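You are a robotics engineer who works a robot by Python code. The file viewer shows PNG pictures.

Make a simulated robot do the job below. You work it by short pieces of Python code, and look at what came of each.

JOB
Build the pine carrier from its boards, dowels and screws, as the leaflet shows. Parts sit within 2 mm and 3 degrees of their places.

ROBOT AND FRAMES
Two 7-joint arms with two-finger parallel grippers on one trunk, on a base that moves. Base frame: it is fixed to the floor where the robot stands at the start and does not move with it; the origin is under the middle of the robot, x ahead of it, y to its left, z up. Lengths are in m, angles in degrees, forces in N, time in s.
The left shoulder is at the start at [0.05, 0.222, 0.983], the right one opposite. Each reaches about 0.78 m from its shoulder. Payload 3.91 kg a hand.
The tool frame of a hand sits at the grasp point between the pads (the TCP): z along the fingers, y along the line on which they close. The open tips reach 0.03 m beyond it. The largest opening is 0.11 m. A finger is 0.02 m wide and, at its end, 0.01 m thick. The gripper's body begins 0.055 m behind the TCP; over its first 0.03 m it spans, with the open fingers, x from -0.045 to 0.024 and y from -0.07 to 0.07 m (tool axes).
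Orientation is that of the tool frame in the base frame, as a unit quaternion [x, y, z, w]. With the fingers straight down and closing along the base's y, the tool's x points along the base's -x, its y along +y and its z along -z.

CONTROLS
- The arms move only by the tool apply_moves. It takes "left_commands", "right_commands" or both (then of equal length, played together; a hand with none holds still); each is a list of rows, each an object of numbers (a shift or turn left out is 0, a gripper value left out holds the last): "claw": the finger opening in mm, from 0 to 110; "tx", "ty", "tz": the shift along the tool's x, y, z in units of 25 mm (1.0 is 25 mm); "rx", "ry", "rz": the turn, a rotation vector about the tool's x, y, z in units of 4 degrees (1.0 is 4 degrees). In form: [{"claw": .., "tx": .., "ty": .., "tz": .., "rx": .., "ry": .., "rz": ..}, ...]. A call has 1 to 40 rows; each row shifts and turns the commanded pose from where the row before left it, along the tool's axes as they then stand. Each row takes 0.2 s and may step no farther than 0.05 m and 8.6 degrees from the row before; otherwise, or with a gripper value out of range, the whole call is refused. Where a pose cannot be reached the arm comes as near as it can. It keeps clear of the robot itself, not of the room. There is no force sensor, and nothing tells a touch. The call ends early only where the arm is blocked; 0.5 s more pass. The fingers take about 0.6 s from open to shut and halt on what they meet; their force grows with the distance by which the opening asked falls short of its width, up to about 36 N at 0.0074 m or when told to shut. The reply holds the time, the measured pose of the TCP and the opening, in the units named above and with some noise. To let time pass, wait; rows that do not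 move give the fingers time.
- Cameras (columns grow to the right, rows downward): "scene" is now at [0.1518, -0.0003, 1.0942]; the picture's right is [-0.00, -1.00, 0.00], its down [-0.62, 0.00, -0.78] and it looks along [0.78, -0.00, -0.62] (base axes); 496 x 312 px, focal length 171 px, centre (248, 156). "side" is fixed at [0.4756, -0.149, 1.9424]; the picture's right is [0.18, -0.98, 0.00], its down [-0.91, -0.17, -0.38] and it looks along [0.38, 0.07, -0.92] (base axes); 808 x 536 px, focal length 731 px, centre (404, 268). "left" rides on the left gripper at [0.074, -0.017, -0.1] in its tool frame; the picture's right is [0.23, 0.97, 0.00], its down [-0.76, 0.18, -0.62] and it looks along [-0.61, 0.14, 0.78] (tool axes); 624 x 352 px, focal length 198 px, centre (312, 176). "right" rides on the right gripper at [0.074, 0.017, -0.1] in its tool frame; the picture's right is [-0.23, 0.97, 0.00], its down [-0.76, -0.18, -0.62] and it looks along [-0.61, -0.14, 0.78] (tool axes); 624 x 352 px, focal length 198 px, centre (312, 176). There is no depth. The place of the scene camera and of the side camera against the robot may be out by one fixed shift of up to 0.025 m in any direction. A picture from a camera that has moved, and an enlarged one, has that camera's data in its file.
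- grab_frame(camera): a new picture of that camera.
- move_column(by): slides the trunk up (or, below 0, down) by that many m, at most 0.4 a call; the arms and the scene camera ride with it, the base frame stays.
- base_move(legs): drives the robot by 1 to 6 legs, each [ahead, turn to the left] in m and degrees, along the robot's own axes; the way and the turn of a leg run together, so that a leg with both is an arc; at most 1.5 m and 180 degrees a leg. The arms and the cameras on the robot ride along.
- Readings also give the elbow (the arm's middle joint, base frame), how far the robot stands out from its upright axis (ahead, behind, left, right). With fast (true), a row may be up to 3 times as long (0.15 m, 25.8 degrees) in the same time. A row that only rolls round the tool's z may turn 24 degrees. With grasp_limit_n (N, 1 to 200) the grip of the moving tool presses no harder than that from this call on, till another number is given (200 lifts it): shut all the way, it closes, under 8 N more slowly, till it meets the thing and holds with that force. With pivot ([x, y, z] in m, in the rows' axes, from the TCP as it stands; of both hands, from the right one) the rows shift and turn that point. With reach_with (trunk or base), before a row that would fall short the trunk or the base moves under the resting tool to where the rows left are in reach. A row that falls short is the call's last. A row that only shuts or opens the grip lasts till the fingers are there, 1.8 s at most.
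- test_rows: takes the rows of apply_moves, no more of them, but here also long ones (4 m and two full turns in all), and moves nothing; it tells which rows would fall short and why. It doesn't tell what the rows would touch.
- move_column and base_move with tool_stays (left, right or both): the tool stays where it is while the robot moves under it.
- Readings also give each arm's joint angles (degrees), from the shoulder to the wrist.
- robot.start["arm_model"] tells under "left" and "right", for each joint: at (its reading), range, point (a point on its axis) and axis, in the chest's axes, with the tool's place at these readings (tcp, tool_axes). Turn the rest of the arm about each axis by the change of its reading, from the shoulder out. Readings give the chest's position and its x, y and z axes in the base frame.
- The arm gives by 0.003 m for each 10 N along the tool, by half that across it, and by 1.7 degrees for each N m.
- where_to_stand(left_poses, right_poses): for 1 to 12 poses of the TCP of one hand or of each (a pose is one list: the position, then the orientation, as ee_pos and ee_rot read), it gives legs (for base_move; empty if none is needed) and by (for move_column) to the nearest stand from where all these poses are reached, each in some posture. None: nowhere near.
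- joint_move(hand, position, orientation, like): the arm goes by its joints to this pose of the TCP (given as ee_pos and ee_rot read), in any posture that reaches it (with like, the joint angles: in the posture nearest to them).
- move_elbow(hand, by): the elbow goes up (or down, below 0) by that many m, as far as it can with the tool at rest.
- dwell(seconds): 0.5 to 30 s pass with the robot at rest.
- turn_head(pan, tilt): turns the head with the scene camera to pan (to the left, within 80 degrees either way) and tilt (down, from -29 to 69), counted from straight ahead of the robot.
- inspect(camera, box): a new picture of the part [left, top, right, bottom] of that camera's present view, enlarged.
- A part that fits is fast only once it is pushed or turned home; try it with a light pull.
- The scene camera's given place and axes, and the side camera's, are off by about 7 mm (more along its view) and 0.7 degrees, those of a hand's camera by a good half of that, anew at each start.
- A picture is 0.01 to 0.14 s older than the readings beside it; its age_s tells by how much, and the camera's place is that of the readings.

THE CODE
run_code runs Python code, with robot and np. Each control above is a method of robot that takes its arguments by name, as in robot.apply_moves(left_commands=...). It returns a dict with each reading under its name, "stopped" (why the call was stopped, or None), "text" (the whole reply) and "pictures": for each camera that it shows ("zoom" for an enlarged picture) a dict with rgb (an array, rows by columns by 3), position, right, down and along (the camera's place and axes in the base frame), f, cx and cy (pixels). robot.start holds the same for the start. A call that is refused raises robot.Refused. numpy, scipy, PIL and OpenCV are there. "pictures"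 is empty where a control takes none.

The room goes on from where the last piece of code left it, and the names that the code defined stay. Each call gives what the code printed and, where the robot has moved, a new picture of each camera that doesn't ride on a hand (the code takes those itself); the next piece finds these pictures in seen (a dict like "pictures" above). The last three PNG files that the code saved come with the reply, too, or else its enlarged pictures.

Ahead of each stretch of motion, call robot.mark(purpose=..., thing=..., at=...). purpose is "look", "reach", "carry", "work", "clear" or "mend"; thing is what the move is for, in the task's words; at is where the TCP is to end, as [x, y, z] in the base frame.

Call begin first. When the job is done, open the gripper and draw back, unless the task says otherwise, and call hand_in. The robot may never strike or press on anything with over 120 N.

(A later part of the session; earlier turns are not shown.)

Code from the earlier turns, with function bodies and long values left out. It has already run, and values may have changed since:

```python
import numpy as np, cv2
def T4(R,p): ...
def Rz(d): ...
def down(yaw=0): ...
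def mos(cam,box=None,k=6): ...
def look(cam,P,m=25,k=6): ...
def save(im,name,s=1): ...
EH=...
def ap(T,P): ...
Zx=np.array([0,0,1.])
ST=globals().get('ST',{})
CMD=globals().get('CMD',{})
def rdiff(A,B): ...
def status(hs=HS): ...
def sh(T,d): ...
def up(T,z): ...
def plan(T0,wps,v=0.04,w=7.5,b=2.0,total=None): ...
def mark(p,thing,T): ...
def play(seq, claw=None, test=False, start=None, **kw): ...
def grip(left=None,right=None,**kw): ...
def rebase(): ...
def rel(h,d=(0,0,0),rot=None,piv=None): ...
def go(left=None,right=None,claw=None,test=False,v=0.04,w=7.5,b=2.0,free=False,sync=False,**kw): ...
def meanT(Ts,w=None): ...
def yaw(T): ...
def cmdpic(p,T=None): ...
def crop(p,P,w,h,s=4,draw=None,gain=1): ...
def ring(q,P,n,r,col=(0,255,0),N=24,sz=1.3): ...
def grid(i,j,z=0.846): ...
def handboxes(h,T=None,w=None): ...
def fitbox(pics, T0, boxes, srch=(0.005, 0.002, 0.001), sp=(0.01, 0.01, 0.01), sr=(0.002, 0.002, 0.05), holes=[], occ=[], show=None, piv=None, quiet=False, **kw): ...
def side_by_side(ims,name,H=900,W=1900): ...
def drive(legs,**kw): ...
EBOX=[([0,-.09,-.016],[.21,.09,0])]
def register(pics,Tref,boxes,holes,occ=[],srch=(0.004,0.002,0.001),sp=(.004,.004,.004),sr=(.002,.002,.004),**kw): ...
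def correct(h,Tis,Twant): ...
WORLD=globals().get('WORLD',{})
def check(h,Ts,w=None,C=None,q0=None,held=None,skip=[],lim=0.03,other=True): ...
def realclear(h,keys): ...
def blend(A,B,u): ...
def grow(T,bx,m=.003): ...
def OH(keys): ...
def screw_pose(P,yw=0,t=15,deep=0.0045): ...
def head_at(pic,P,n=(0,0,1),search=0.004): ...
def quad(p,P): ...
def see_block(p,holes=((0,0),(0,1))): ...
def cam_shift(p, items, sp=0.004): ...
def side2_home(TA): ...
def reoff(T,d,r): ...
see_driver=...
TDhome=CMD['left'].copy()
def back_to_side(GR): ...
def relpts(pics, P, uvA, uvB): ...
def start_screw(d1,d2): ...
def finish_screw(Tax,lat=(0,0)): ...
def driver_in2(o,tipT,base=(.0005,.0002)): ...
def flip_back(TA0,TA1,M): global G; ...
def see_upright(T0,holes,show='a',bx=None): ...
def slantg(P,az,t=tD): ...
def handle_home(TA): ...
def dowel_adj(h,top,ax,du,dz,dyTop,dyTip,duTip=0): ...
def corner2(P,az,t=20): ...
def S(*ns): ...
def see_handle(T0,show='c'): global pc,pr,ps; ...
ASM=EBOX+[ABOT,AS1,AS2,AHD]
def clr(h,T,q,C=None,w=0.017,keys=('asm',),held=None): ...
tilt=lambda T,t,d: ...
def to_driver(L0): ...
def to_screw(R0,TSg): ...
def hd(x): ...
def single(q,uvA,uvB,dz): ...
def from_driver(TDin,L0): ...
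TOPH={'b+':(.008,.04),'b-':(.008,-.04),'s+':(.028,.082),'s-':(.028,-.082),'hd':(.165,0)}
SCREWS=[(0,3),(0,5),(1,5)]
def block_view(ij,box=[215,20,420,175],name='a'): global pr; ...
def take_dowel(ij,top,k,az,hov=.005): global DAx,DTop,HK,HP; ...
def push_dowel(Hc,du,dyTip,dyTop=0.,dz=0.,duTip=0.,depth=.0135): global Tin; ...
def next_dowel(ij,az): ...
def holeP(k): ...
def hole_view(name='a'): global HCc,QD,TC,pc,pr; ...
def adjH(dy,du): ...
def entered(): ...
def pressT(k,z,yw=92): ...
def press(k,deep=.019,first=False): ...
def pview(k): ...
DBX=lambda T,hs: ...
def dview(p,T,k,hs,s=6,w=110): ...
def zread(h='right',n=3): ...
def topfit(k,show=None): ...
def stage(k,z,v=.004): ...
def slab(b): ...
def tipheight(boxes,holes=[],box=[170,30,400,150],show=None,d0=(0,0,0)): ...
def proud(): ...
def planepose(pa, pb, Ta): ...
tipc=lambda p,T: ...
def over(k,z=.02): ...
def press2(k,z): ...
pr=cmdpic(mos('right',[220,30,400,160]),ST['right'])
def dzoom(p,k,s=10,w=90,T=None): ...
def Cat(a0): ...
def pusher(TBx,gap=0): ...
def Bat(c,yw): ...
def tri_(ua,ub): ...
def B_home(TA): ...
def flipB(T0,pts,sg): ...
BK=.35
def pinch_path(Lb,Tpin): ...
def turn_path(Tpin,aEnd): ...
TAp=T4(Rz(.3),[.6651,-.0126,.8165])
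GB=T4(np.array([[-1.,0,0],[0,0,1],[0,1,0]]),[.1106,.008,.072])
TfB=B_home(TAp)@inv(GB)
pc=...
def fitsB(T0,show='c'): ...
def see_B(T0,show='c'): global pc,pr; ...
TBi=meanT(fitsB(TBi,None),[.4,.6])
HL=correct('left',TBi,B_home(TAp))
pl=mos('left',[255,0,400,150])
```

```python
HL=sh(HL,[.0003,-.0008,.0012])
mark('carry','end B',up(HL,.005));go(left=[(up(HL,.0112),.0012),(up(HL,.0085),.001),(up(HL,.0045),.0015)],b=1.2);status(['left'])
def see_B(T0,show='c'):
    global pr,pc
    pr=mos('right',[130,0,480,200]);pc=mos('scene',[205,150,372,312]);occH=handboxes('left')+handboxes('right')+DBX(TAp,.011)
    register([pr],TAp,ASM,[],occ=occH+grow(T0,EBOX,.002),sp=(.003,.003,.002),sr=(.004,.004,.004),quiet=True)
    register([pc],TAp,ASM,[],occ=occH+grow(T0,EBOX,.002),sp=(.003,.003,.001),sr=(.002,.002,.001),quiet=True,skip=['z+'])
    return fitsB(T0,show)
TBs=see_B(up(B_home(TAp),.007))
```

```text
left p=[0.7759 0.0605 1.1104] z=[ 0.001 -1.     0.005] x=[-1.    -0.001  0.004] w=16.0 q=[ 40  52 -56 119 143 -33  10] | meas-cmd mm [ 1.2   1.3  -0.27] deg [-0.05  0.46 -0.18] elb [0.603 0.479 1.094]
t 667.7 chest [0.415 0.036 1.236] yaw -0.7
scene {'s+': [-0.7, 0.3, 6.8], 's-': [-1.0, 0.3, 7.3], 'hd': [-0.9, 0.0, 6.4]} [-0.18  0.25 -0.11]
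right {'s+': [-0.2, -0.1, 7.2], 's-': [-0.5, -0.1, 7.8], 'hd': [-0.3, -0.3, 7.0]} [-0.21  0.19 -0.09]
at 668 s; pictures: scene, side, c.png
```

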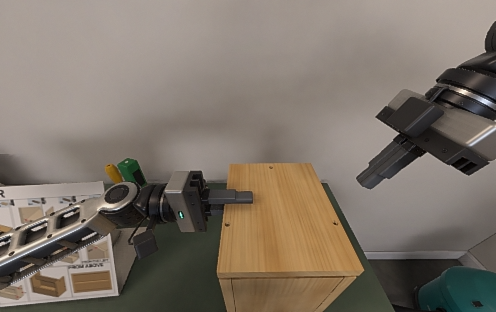

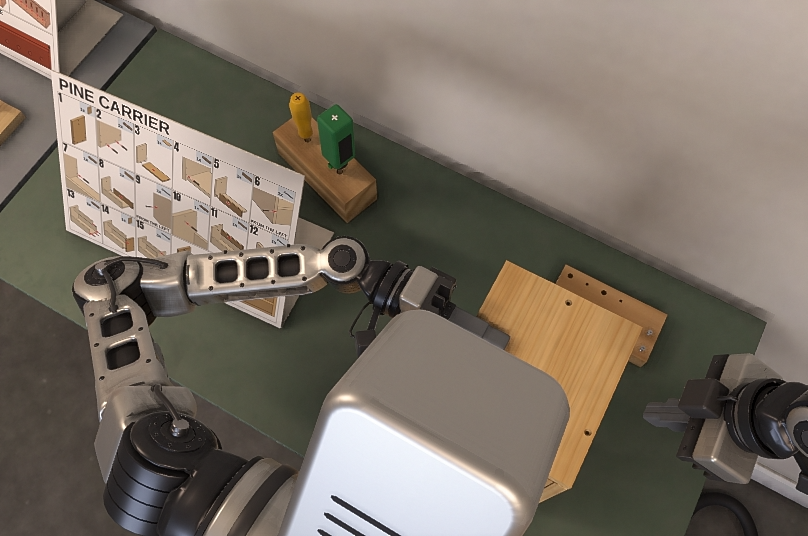

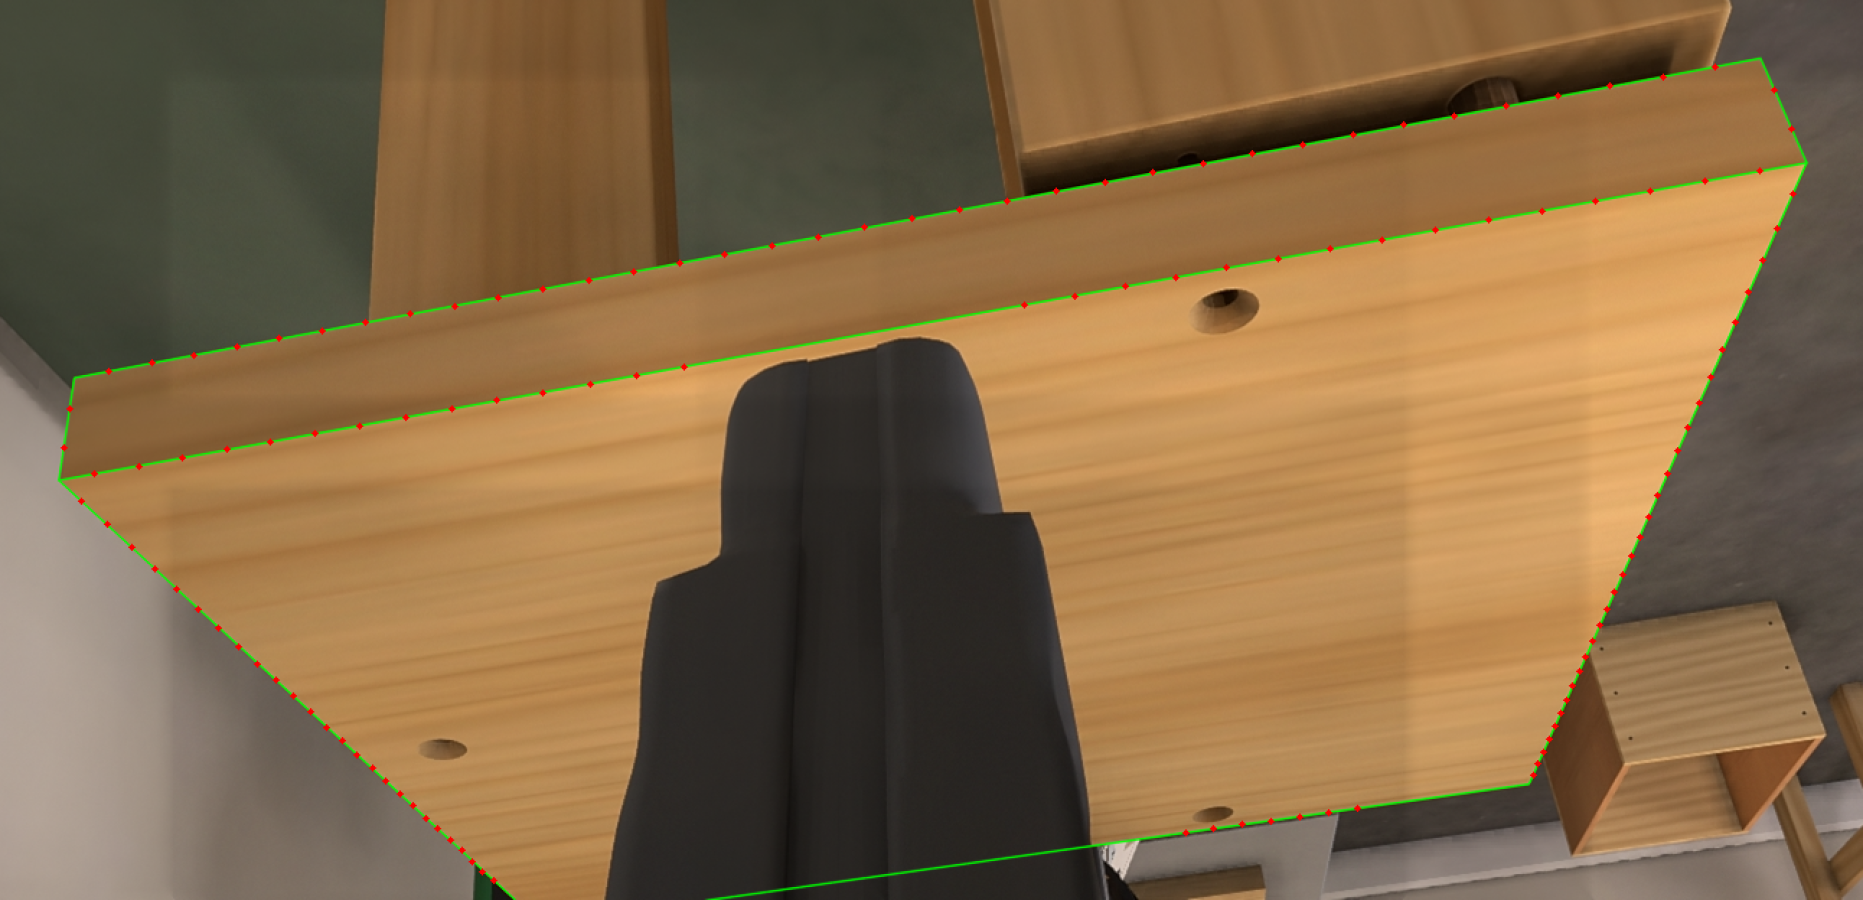

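```python
ZB=1.1128
def pB(h_,w_,z,yw=92): P=ap(TAp,[h_,w_,0]);return T4(down(yw),[P[0],P[1]-.002,ZB+.03+z])
sR=plan(CMD['right'],[(pB(.046,-.002,.035),.03),(pB(.046,-.002,.011),.008)],w=8.4);check('right',sR,lim=.04)
zr=[.006,.001,-.004,-.009,-.013,-.017,-.020,-.022,-.022];zl=[.0045,.004,.003,.0015,0,-.001,-.002,-.0025,-.0025]
sL=[CMD['left']]*len(sR)+[up(HL,z) for z in zl];sR=sR+[pB(.046,-.002,z) for z in zr]
r=play({'left':sL,'right':sR},test=True)
if 'short' not in r['text']:
    mark('work','end B',pB(.046,0,0));play({'left':sL,'right':sR});status();print('gap by readings',(ST['right'][2,3]-ZB-.03)*1e3+1.3)
    pc=mos('scene',[205,255,372,312]);pl=mos('left',[330,0,450,150]);save(pc,'a',1.8);save(pl,'b',.8)
```

```text
right 11 rows, end q [114.  27. -91. 122. 114. -87.   2.] limit margin 21 err 0.000 | fing-asm 33@10, fing-dowels 36@10
20 rows: every row is in reach
left p=[0.7751 0.0597 1.1054] z=[ 0.003 -1.     0.003] x=[-1.    -0.003 -0.   ] w=16.0 q=[ 39  52 -56 118 143 -34   9] | meas-cmd mm [0.4  0.54 1.68] deg [ 0.03  0.25 -0.03] elb [0.604 0.481 1.088]
right p=[ 0.7109 -0.0145  1.1431] z=[ 0.019  0.002 -1.   ] x=[ 0.036 -0.999 -0.002] w=0.2 q=[101  25 -80 122 106 -97   6] | meas-cmd mm [-0.21  1.9  22.34] deg [ 0.13 -1.11  0.05] elb [ 0.733 -0.297  1.293]
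t 671.8 chest [0.413 0.036 1.235] yaw -0.7
gap by readings 1.6389548119918929
at 672 s; pictures: scene, side, a.png, b.png
```

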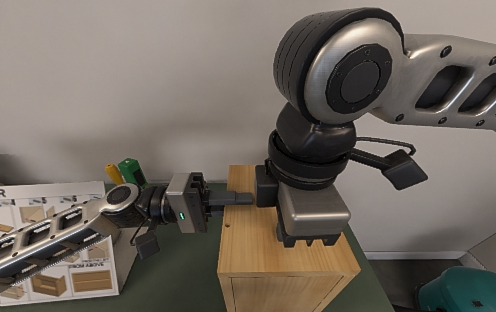

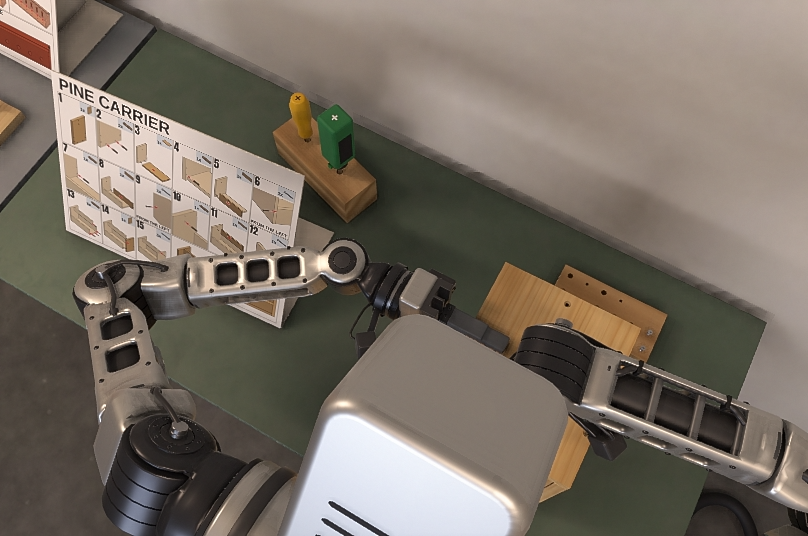

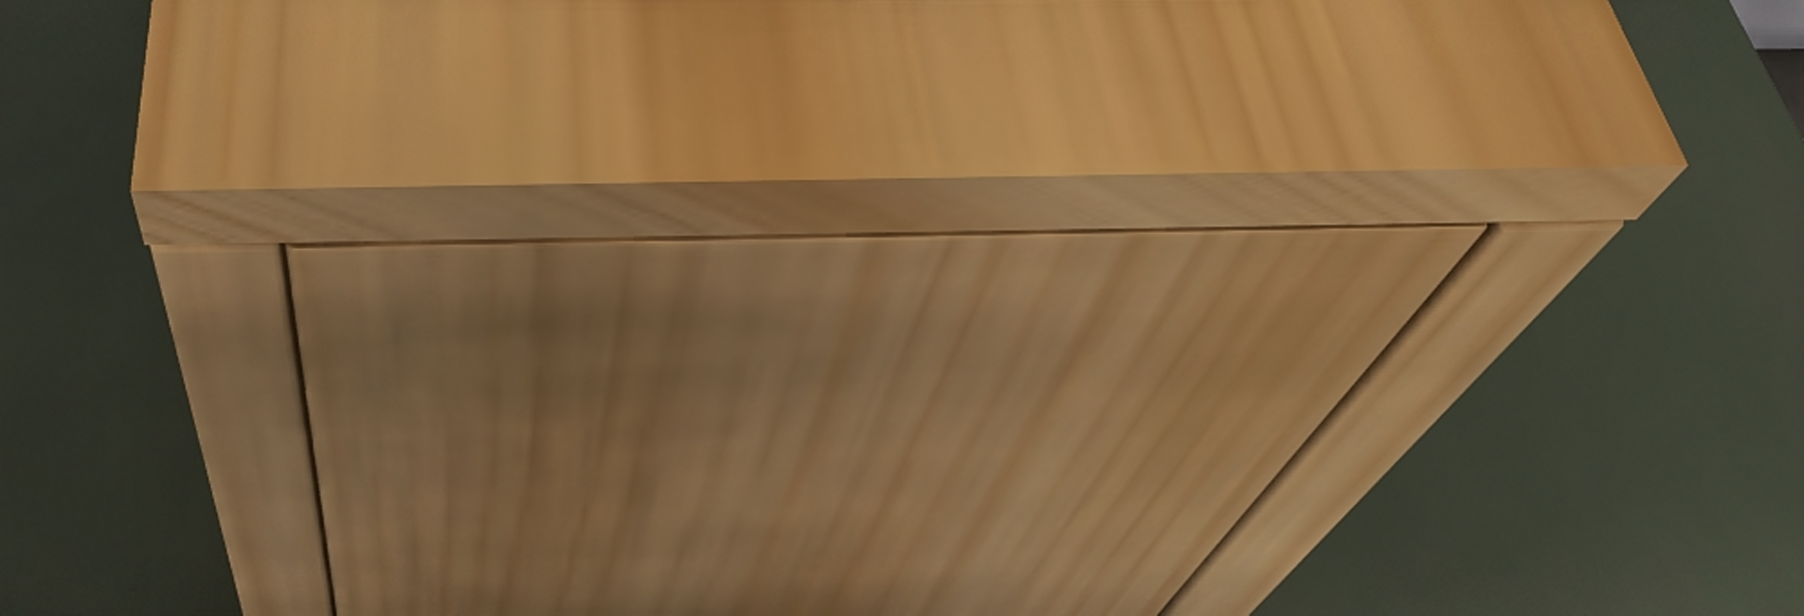

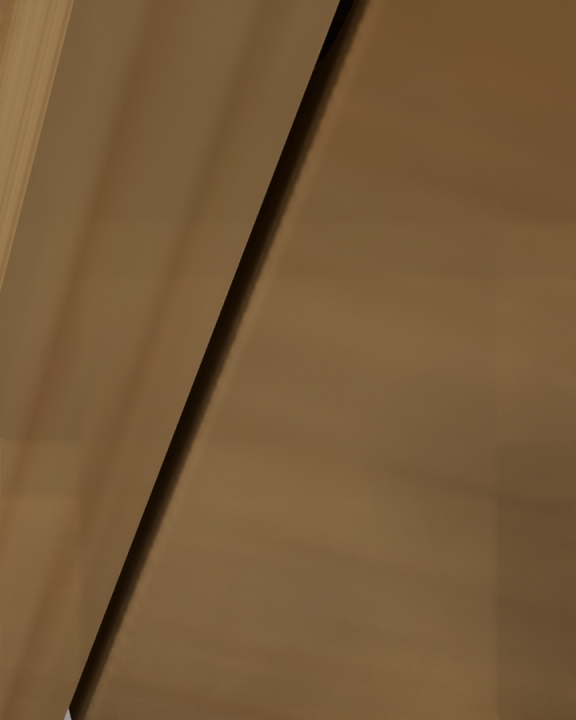

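```python
def pressB(h_,w_,deep=.022,left=None,test=False):
    T0=CMD['right'];Tu=T4(T0[:3,:3],[T0[0,3],T0[1,3],ZB+.03+.010])
    s=plan(T0,[(Tu,.011),(pB(h_,w_,.011),.03),(pB(h_,w_,.003),.007),(pB(h_,w_,-deep),.006)],b=1.3);seq={'right':s}
    if left is not None: seq['left']=[left]
    r=play(seq,test=True);assert 'short' not in r['text']
    mark('work','end B',pB(h_,w_,0));play(seq);print((h_,w_),'gap by readings %.1f'%((ST['right'][2,3]-ZB-.03)*1e3+1.3),'left z %.1f'%((ST['left'][2,3]-1.1048)*1e3))
def gapview():
    return [mos('scene',[205,262,372,292]).rgb,mos('left',[330,0,450,150]).rgb]
pressB(.030,-.076,left=up(HL,.0003));g1=gapview()
pressB(.030,.074);g2=gapview();status()
save(np.vstack([g1[0],g2[0]]),'a',1.8);side_by_side([g1[1],g2[1]],'b',H=720)
```

```text
13 rows: every row is in reach
STOPPED stopped in row 13 (right hand): the arm was blocked; the commanded pose is now the measured one | clock: 675.1
left_ee_pos: [0.7533, -0.1934, 1.1067]
left_ee_rot: [0.116, 0.7, -0.695, -0.113]
left_gripper_width: 0.016
left_joint angles: [39.4, 52.0, -56.4, 118.4, 142.0, -33.6, 9.6]
left_elbow: [0.7262, 0.2609, 1.091]
right_ee_pos: [0.6292, -0.308, 1.1424]
right_ee_rot: [-0.597, 0.802, -0.007, 0.009]
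right_gripper_width: 0.0003
right_joint angles: [99.8, 41.8, -76.6, 133.5, 108.1, -98.7, 1.2]
right_elbow: [0.5339, -0.5758, 1.282]
left joints allow a turn about the tool's z of: [200.0, -180.0]
right joints allow a turn about the tool's z of: [210.0, -170.0]
trunk travel left (down, up): [-0.
Traceback (most recent call last):
  File "code268", line 9, in <module>
    pressB(.030,-.076,left=up(HL,.0003));g1=gapview()
    ~~~~~~^^^^^^^^^^^^^^^^^^^^^^^^^^^^^^
  File "code268", line 6, in pressB
    mark('work','end B',pB(h_,w_,0));play(seq);print((h_,w_),'gap by readings %.1f'%((ST['right'][2,3]-ZB-.03)*1e3+1.3),'left z %.1f'%((ST['left'][2,3]-1.1048)*1e3))
                                     ~~~~^^^^^
RuntimeError: stopped
at 675 s; pictures: scene, side
```

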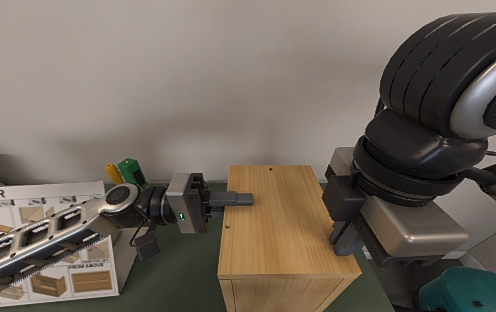

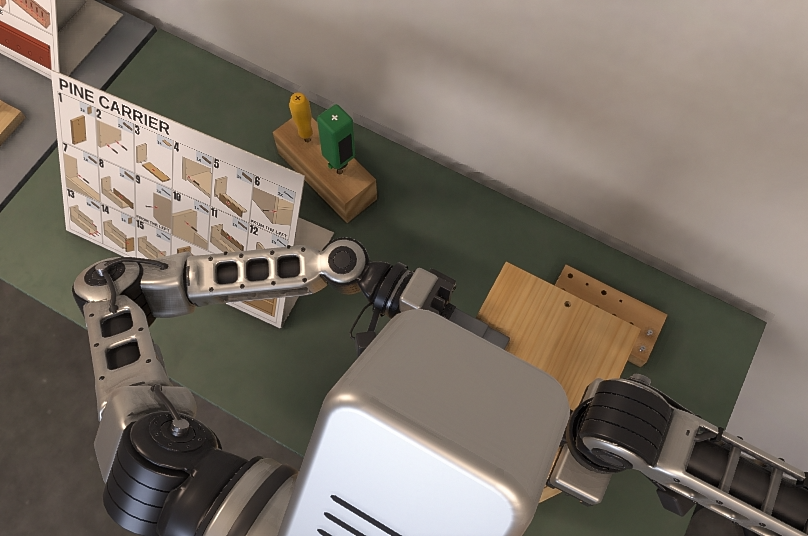

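```python
print(ST['clock']);rebase();status();print('gap by readings %.1f'%((ST['right'][2,3]-ZB-.03)*1e3))
g1=gapview();pr=mos('right',[190,60,420,150]);save(g1[0],'a',1.8);side_by_side([g1[1],pr],'b',H=600)
```

```text
675.1
left p=[0.7759 0.0604 1.1061] z=[ 0.003 -1.    -0.007] x=[-1.    -0.003 -0.003] w=16.0 q=[ 39  52 -56 118 142 -34  10] | meas-cmd mm [0. 0. 0.] deg [0. 0. 0.] elb [0.603 0.481 1.091]
right p=[ 0.695  -0.088   1.1421] z=[ 0.021  0.007 -1.   ] x=[ 0.037 -0.999 -0.007] w=0.3 q=[100  42 -77 134 108 -99   1] | meas-cmd mm [0. 0. 0.] deg [0. 0. 0.] elb [ 0.691 -0.373  1.282]
t 675.1 chest [0.413 0.036 1.237] yaw -0.7
gap by readings -0.7
at 675 s; pictures: a.png, b.png
```

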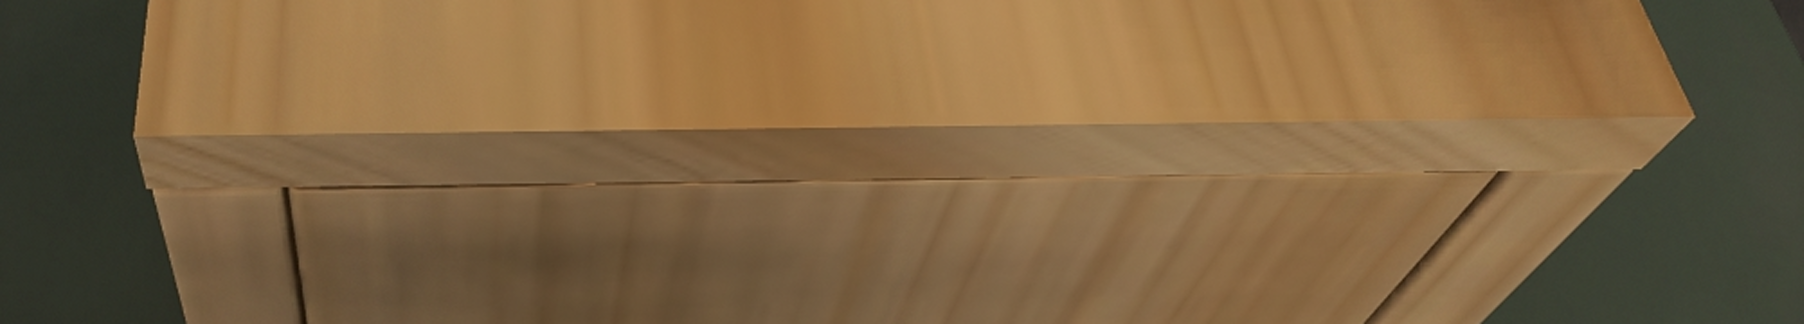

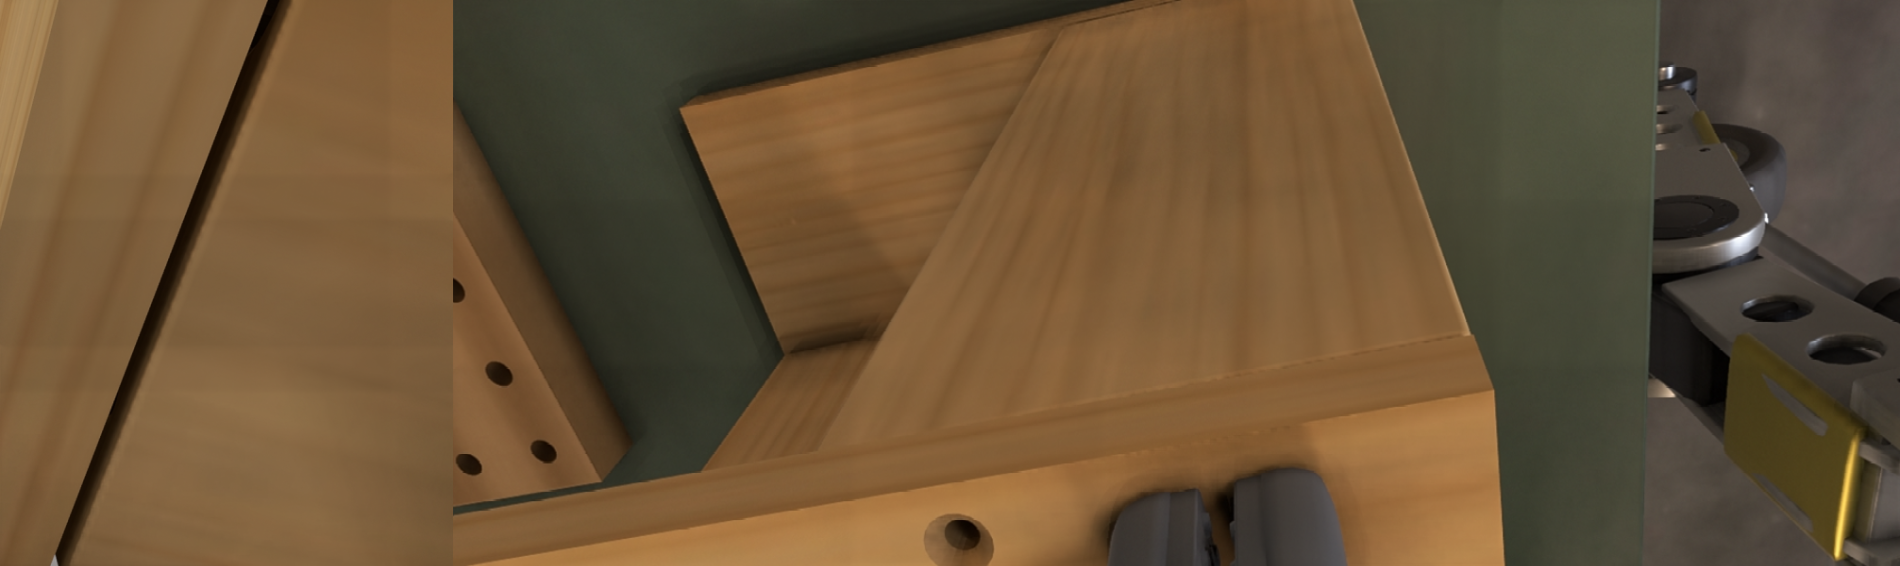

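```python
def pressB(h_,w_,deep=.019,left=None):
    T0=CMD['right'];Tu=T4(T0[:3,:3],[T0[0,3],T0[1,3],ZB+.03+.010])
    s=plan(T0,[(Tu,.011),(pB(h_,w_,.011),.03),(pB(h_,w_,.003),.007),(pB(h_,w_,-deep),.006)],b=1.3);seq={'right':s}
    if left is not None: seq['left']=[CMD['left']]*(len(s)-3)+[left]
    r=play(seq,test=True);assert 'short' not in r['text']
    mark('work','end B',pB(h_,w_,0))
    try: play(seq,claw={'right':0})
    except RuntimeError: rebase()
    print((h_,w_),'gap by readings %.1f'%((ST['right'][2,3]-ZB-.03)*1e3+1.3),'left z %.1f'%((ST['left'][2,3]-1.1048)*1e3))
pressB(.030,.074,left=rel('left',[0,0,-.002]));g2=gapview();status()
save(g2[0],'a',1.8);save(g2[1],'b',.8)
```

```text
13 rows: every row is in reach
(0.03, 0.074) gap by readings 0.9 left z -0.2
left p=[0.7754 0.0604 1.1046] z=[ 0.004 -1.     0.003] x=[-1.    -0.004 -0.002] w=16.0 q=[ 38  51 -56 117 143 -34   8] | meas-cmd mm [-0.55 -0.04  0.52] deg [-0.6   0.01  0.05] elb [0.601 0.48  1.09 ]
right p=[0.6955 0.061  1.1424] z=[ 0.008  0.003 -1.   ] x=[ 0.034 -0.999 -0.003] w=0.2 q=[102  10 -81 114 105 -95  13] | meas-cmd mm [ 0.81  1.41 18.6 ] deg [ 0.19 -0.43 -0.05] elb [ 0.754 -0.225  1.302]
t 677.9 chest [0.413 0.036 1.24 ] yaw -0.7
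at 678 s; pictures: scene, side, a.png, b.png
```

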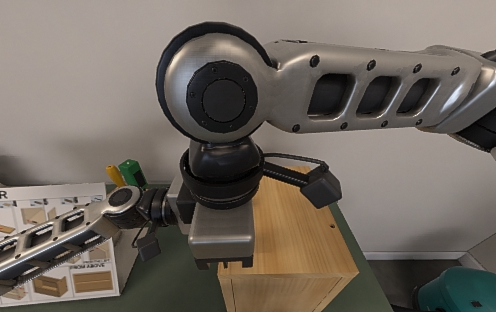

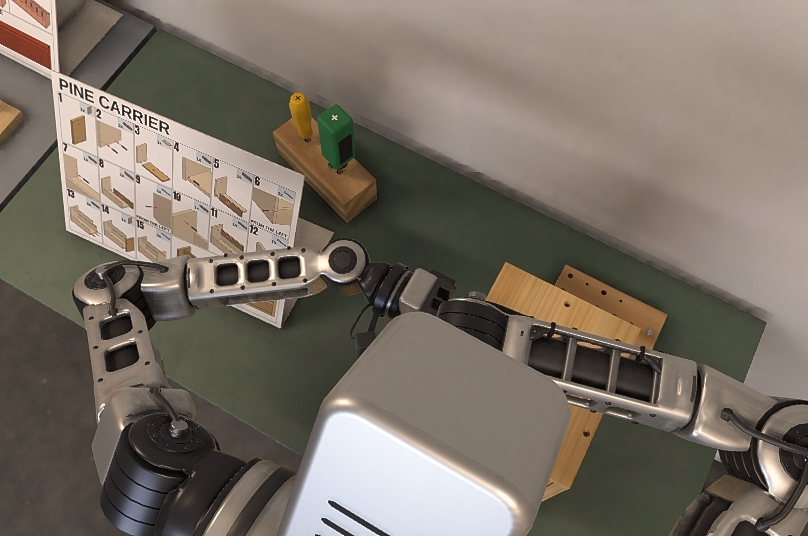

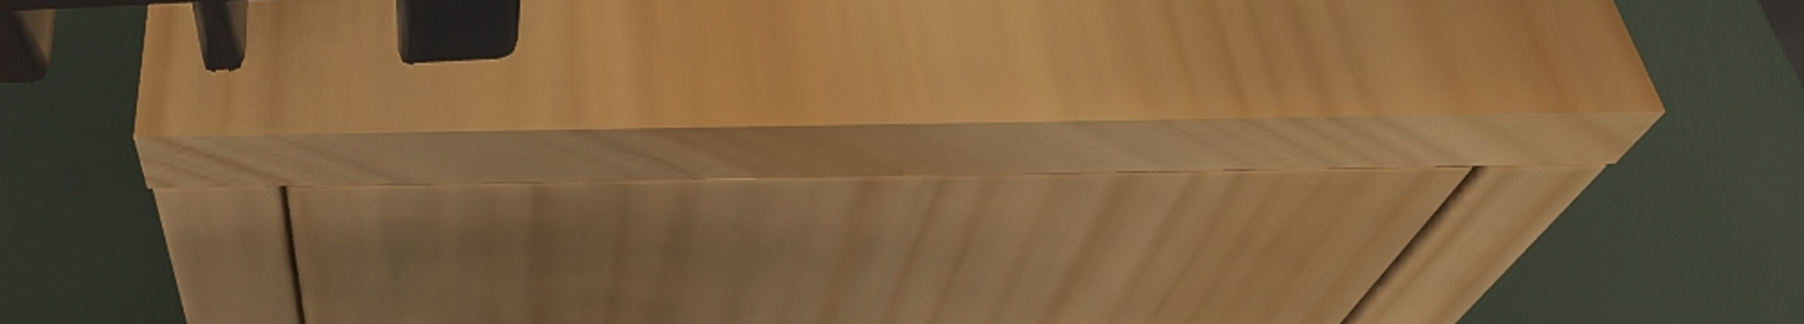

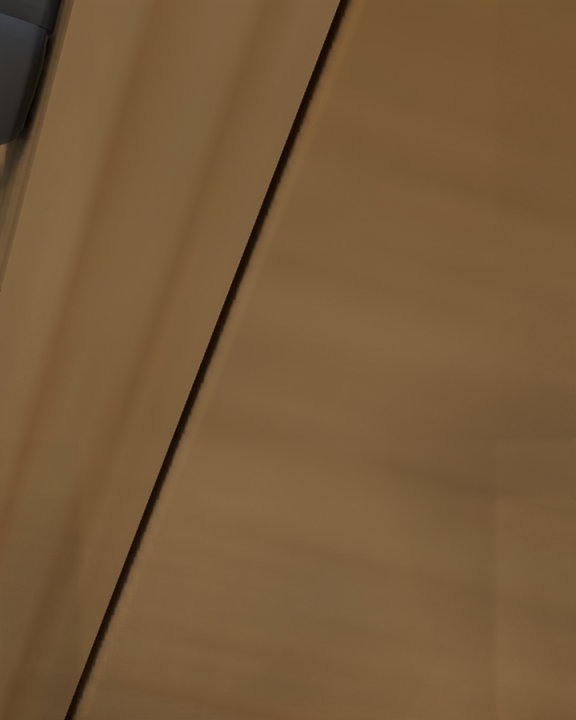

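```python
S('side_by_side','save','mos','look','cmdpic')
pressB(.170,0)
status()
g=gapview();side_by_side(*g) if False else None
from PIL import Image
Image.fromarray(g[0]).save('a.png');Image.fromarray(g[1]).save('b.png')
```

```text
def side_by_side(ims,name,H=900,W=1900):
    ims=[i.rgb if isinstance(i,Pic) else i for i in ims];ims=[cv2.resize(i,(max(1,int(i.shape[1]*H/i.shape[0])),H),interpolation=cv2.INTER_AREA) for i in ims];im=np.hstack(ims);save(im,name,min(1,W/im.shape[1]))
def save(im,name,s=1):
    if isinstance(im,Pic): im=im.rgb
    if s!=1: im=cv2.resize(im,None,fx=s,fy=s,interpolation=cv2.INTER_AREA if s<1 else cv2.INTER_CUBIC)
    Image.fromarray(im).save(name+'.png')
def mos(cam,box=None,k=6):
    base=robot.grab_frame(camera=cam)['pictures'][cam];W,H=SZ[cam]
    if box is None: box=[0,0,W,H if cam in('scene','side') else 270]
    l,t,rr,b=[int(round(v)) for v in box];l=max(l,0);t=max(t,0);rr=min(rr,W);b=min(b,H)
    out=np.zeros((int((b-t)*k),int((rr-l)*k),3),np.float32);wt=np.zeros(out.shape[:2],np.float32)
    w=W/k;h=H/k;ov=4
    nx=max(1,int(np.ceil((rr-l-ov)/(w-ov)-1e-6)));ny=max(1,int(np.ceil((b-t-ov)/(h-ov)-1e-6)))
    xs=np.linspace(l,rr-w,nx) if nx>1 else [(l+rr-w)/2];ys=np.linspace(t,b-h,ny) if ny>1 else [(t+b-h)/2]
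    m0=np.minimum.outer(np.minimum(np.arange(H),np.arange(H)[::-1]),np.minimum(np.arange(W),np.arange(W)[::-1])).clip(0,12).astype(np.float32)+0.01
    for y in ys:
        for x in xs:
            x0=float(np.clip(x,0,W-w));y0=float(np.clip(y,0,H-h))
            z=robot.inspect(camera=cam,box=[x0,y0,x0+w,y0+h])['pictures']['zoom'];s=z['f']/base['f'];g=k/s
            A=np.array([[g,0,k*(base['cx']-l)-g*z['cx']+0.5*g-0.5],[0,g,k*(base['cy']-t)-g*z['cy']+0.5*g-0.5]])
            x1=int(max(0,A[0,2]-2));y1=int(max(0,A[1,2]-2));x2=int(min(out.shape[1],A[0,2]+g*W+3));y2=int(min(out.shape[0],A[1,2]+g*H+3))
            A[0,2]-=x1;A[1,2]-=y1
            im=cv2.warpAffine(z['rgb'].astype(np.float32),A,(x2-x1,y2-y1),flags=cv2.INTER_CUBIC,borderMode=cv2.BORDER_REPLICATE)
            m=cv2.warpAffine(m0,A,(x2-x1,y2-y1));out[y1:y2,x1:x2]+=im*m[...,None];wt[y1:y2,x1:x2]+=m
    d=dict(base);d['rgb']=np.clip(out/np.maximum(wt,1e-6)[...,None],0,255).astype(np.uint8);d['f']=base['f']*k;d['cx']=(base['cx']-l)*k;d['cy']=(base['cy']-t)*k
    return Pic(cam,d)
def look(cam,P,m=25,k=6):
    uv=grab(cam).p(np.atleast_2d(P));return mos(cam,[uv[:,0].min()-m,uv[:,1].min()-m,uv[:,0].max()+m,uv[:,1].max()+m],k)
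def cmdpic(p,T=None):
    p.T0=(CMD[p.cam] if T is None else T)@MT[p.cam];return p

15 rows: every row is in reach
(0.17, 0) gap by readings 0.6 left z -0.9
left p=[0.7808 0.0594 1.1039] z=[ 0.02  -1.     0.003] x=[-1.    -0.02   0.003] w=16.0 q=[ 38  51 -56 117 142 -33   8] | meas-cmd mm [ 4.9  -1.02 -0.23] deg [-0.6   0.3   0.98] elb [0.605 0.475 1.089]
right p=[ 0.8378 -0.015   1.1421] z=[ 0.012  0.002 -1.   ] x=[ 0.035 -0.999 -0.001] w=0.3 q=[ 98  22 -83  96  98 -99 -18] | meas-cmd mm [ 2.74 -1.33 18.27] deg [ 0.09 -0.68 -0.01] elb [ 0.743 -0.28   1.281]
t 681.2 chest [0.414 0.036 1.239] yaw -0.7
at 681 s; pictures: scene, side, a.png, b.png
```

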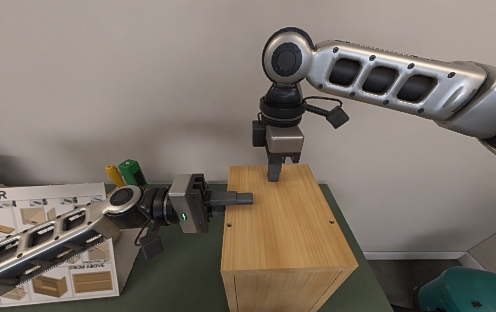

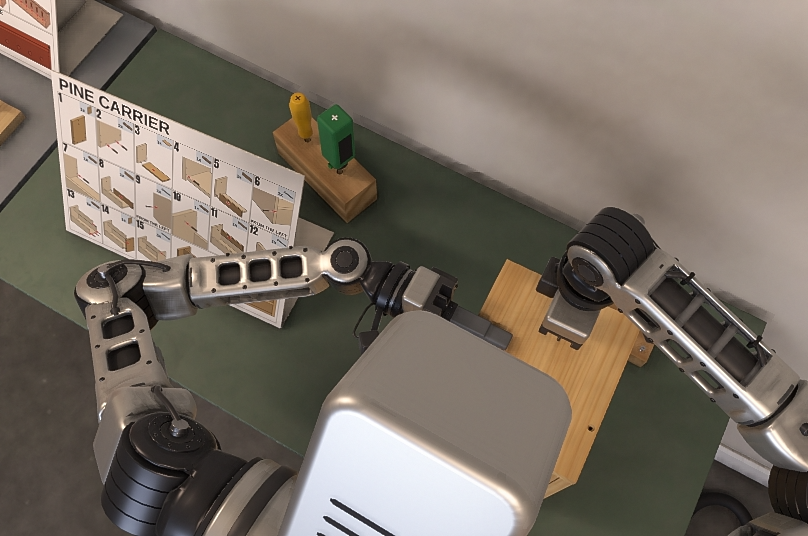

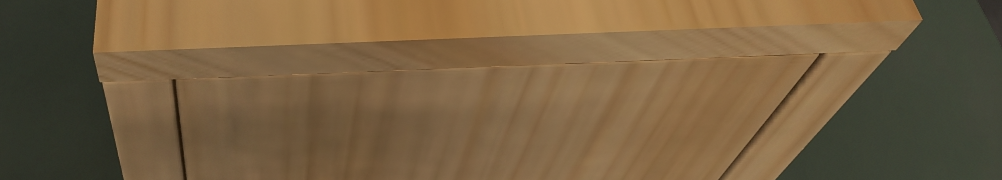

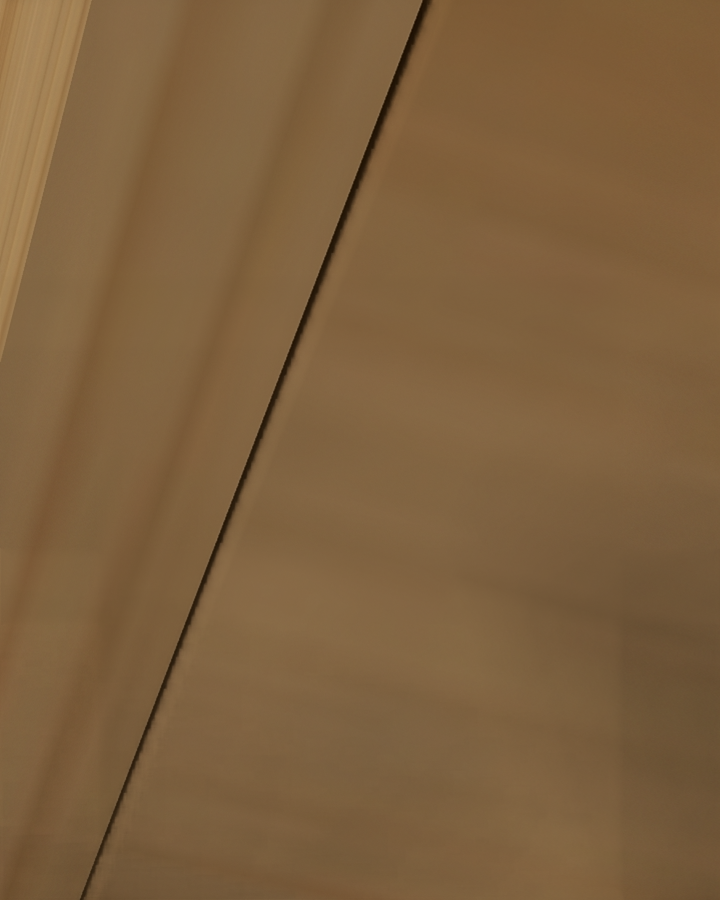

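```python
AB=([0,-.09,.2803],[.21,.09,.2963]);ASM=ASM[:5]+[AB];WORLD.pop('dowels',None);WORLD['asm']=(TAp,ASM)
BH=[([EH[k][0],EH[k][1],.2963],[0,0,1],.0042) for k in('ss+','ss-','hs')]
def see_top(T0,show='a',sr=(.02,.02,.02)):
    pc=look('scene',ap(T0,np.array([[0,.09,.15],[0,-.09,.15],[0,-.09,.296],[0,.09,.296],[.21,.09,.296],[.21,-.09,.296]])),m=8)
    return fitbox([pc],T0,ASM,holes=BH,occ=handboxes('left')+handboxes('right'),srch=(0.006,0.002,0.001),sp=(.006,.004,.001),sr=sr,show=show,piv=[.105,0,.2963])
Tn=see_top(TAp);print(ap(Tn,[.105,0,.2963]).round(4),ap(TAp,[.105,0,.2963]).round(4));print(CMD['left'].round(4),ST['C'].round(4))
```

```text
box p [ 0.6715 -0.0161  0.8159] shift mm [ 5.27 -0.89 -0.19] rot [-0.1  -0.21  1.13] sd [0.05 0.05 0.12] [0.04 0.03 0.03] holes 2
    0x-z+:0.07(55) 0x-y-:-0.11(101) 0x-y+:-0.09(95) 0y-z+:0.09(35) 0y+z+:0.11(28) 0x-z-:0.06(26) 0x+z+:-0.75(11)
[ 0.7754 -0.0129  1.1126] [ 0.7701 -0.0121  1.1128]
[[-1.      0.0026  0.0026  0.7759]
 [-0.0026  0.0072 -1.      0.0604]
 [-0.0026 -1.     -0.0072  1.1041]
 [ 0.      0.      0.      1.    ]] [[ 0.9999  0.012  -0.0017  0.4136]
 [-0.012   0.9999 -0.0007  0.0356]
 [ 0.0016  0.0007  1.      1.2393]
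 [ 0.      0.      0.      1.    ]]
at 681 s; pictures: a.png
```

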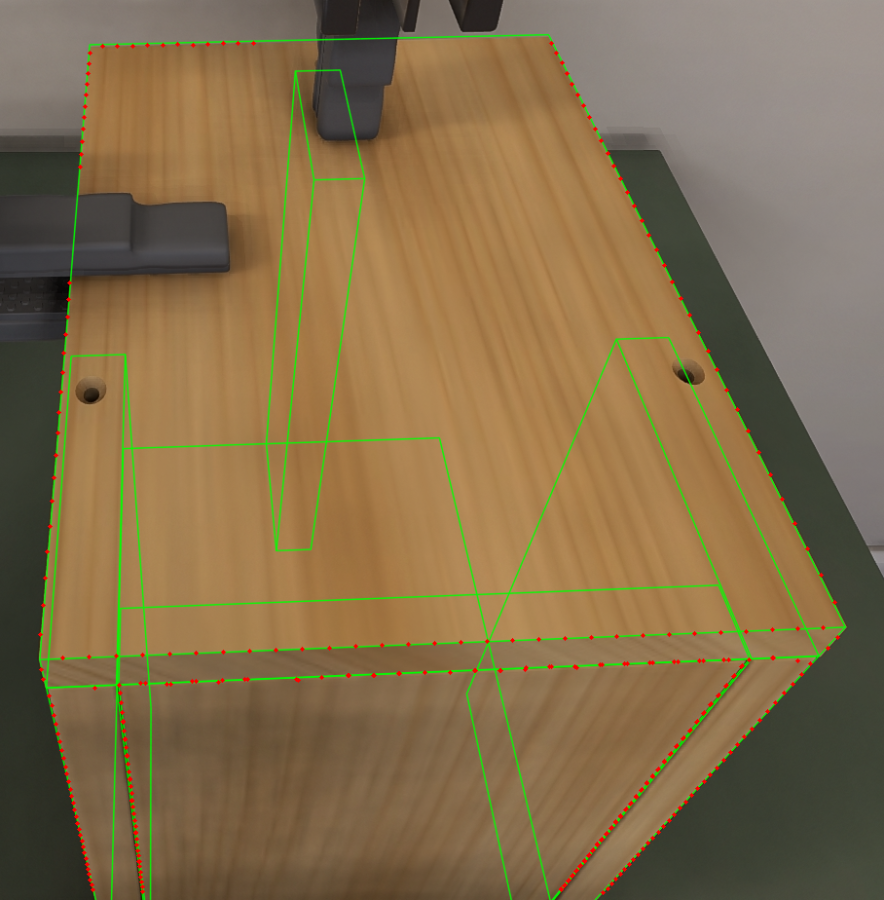

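```python
TAp=T4(Rz(yaw(Tn)),[0,0,0]);TAp[:3,3]=ap(Tn,[.105,0,.2963])-TAp[:3,:3]@[.105,0,.2963];TAp[2,3]=.8165;WORLD['asm']=(TAp,ASM);print(TAp[:3,3],yaw(TAp))
HOS={k:ap(TAp,[EH[k][0],EH[k][1],.2963]) for k in('ss+','hs','ss-')};print(HOS)
L0=CMD['left'];R0=CMD['right']
Lp=[(sh(L0,[0,.004,0]),.002),(sh(L0,[0,.065,0]),.025),T4(blend(L0,T4(down(-62),[0,0,0]),.5)[:3,:3],[.82,.19,1.125]),T4(down(-55),[0.90,0.29,1.13]),up(TDhome,0.13),(up(TDhome,0.088),0.02)]
sl=plan(L0,Lp);check('left',sl,w=.04,other=False)
for yw in (45,60,75):
  for ij in SCREWS:
    P=grid(*ij,.8392);TS=screw_pose(P+[-.002,-.0015,-.0006],yw,20,.004)
    Rp=[(up(R0,.03),.012),T4(blend(R0,TS,.3)[:3,:3],[.93,-.09,1.185]),T4(blend(R0,TS,.7)[:3,:3],[.995,-.15,1.08]),T4(TS[:3,:3],[TS[0,3]+.012,TS[1,3]-.012,.94]),(up(TS,.02),.018)]
    sr_=plan(R0,Rp);print(yw,ij,end=' ');check('right',sr_[5:]+[TS],w=.017,other=False,lim=.045,skip=['block'])
```

```text
[ 0.6704 -0.0156  0.8165] 1.4266218446367405
{'ss+': array([0.7323, 0.068 , 1.1128]), 'hs': array([ 0.8663, -0.0107,  1.1128]), 'ss-': array([ 0.7364, -0.0959,  1.1128])}
left 27 rows, end q [ 92.  40. -89.  47.  90. -92. -11.] limit margin 18 err 0.000 | fing-asm 11@0
45 (0, 3) right 15 rows, end q [ 58.  30. -76.  72.  66. -60.  -5.] limit margin 19 err 0.000 | fing-asm 32@0, body-asm 30@7, wrist-asm 25@11, fore-asm 33@11, fing-table 31@14
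45 (0, 5) right 14 rows, end q [ 57.  37. -74.  72.  71. -59. -13.] limit margin 19 err 0.000 | fing-asm 34@0, fing-table 31@13
45 (1, 5) right 14 rows, end q [ 59.  31. -72.  62.  73. -59. -19.] limit margin 19 err 0.000 | fing-asm 34@0, fing-table 31@13
60 (0, 3) right 15 rows, end q [ 59.  28. -74.  67.  74. -61. -27.] limit margin 19 err 0.000 | fing-asm 32@0, body-asm 38@7, wrist-asm 43@11, fing-table 31@14
60 (0, 5) right 14 rows, end q [ 58.  35. -72.  67.  78. -61. -34.] limit margin 19 err 0.000 | fing-asm 34@0, fing-table 31@13
60 (1, 5) right 14 rows, end q [ 60.  29. -70.  55.  79. -63. -41.] limit margin 19 err 0.000 | fing-asm 34@0, fing-table 31@13
75 (0, 3) right 14 rows, end q [ 60.  26. -73.  60.  80. -65. -48.] limit margin 18 err 0.000 | fing-asm 35@0, body-asm 41@7, fing-table 31@13
75 (0, 5) right 14 rows, end q [ 59.  32. -71.  60.  83. -66. -55.] limit margin 18 err 0.000 | fing-asm 35@0, fing-table 31@13
75 (1, 5) right 14 rows, end q [ 61.  25. -69.  45.  84. -68. -63.] limit margin 18 err 0.000 | fing-asm 35@0, fing-table 31@13
at 681 s; pictures: none, as the robot has not moved
```

```python
def screw_trip(R0,ij,first=None):
    P=grid(*ij,.8392)+[-.002,-.0015,-.0006];TS=screw_pose(P,60,20,.004)
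    Rp=(first or [(up(R0,.03),.012)])+[T4(blend(R0,TS,.3)[:3,:3],[.93,-.10,1.185]),T4(blend(R0,TS,.7)[:3,:3],[.995,-.15,1.08]),T4(TS[:3,:3],[TS[0,3]+.012,TS[1,3]-.012,.94]),(up(TS,.02),.018)]
    return P,TS,plan(R0,Rp)
P,TS,sr_=screw_trip(R0,(0,3))
r=play({'left':sl,'right':sr_},test=True);assert 'short' not in r['text']
mark('clear','end B',sh(L0,[0,.065,0]));grip(left=40)
mark('reach','screw',up(TS,.02));play({'left':sl,'right':sr_},claw={'left':{8:62},'right':{7:17}});status()
Pm,ang,r_=see_driver()
pr=cmdpic(mos('right',[270,60,365,150]));o=head_at(pr,P,search=.005);print(((o[0]-P)*1e3).round(2),o[1:3])
q=crop(pr,P+[0,0,.008],300,300,3,gain=1.3);ring(q,o[0],Zx,.004,(255,0,0));side_by_side([q,r_],'a',H=800)
```

```text
27 rows: every row is in reach
left p=[1.0013 0.412  1.066 ] z=[ 0.001  0.006 -1.   ] x=[-0.945  0.328  0.001] w=61.8 q=[ 86  39 -76  46  79 -96 -12] | meas-cmd mm [ 2.87  0.78 -1.85] deg [ 0.11 -0.   -0.05] elb [0.714 0.426 1.223]
right p=[ 0.9638 -0.1059  0.8827] z=[ 0.169  0.295 -0.94 ] x=[-0.475 -0.812 -0.34 ] w=17.0 q=[ 68  31 -87  70  83 -57 -23] | meas-cmd mm [ 0.4  -0.93 -0.31] deg [-0.02  0.23 -0.26] elb [ 0.705 -0.328  1.139]
t 689.0 chest [0.416 0.036 1.239] yaw -0.7
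driver top off [-1.08 -1.65  0.  ] turn 0.1 cross 10.1
[2.2  2.63 0.  ] (np.float64(0.004006386273384446), np.float64(1.0))
at 689 s; pictures: scene, side, a.png
```

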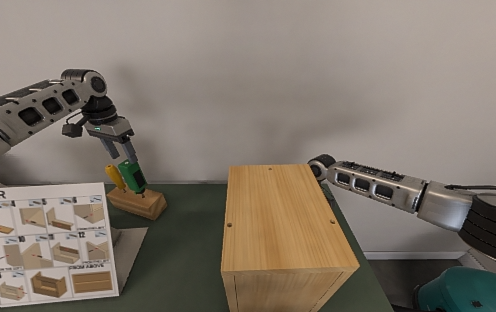

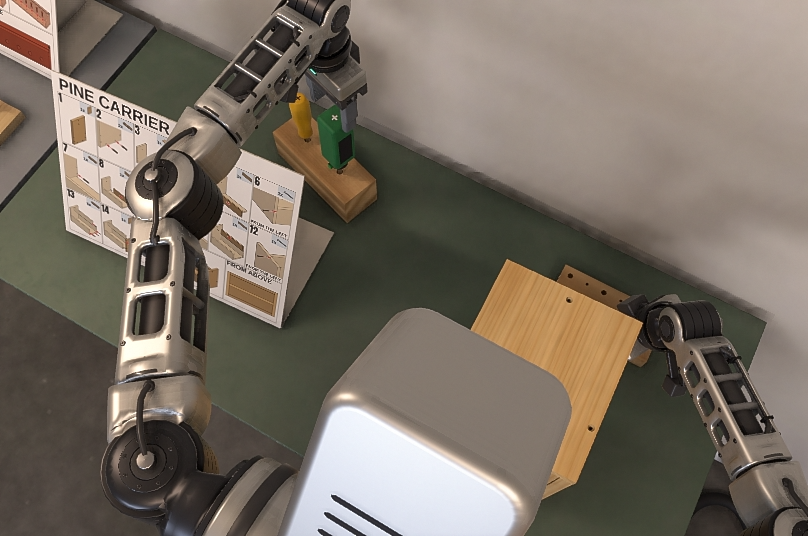

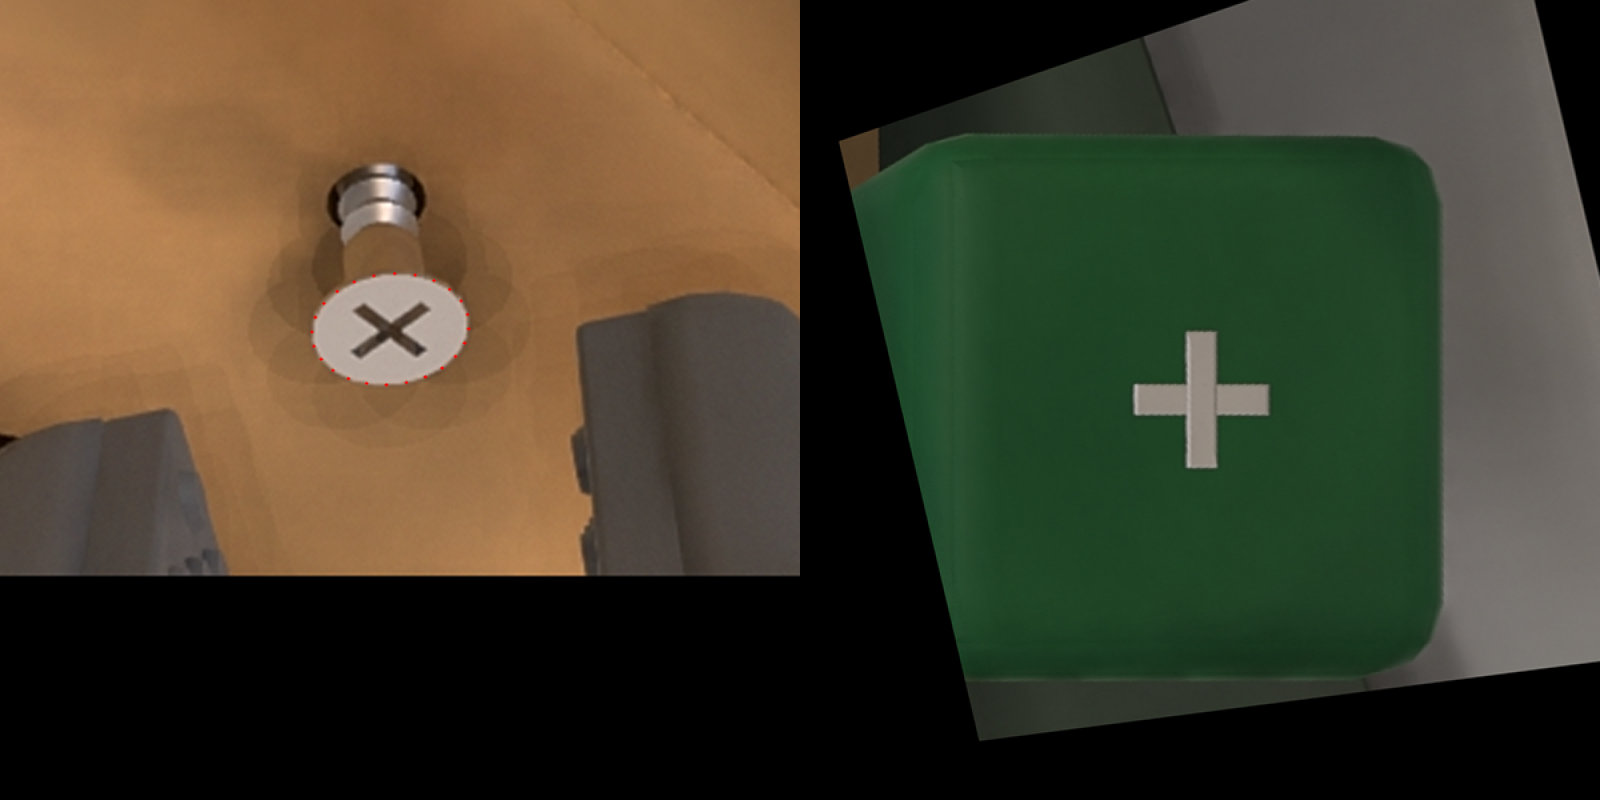

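```python
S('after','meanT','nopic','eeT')
r=robot.grab_frame(camera='left');print([k for k in r if k not in('pictures','text')])
```

```text
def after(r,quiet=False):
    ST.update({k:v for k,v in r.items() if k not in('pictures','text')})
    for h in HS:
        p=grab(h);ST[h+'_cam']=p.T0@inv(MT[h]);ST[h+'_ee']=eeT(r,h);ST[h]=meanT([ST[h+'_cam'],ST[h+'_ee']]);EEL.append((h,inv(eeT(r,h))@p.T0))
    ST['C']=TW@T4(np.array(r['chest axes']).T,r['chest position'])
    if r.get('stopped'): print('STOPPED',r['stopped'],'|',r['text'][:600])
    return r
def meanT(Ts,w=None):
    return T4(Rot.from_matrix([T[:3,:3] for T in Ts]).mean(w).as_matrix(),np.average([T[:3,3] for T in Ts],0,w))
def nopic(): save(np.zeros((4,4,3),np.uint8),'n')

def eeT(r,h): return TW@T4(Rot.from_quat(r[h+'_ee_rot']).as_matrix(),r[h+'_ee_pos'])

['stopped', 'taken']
at 689 s; pictures: none, as the robot has not moved
```

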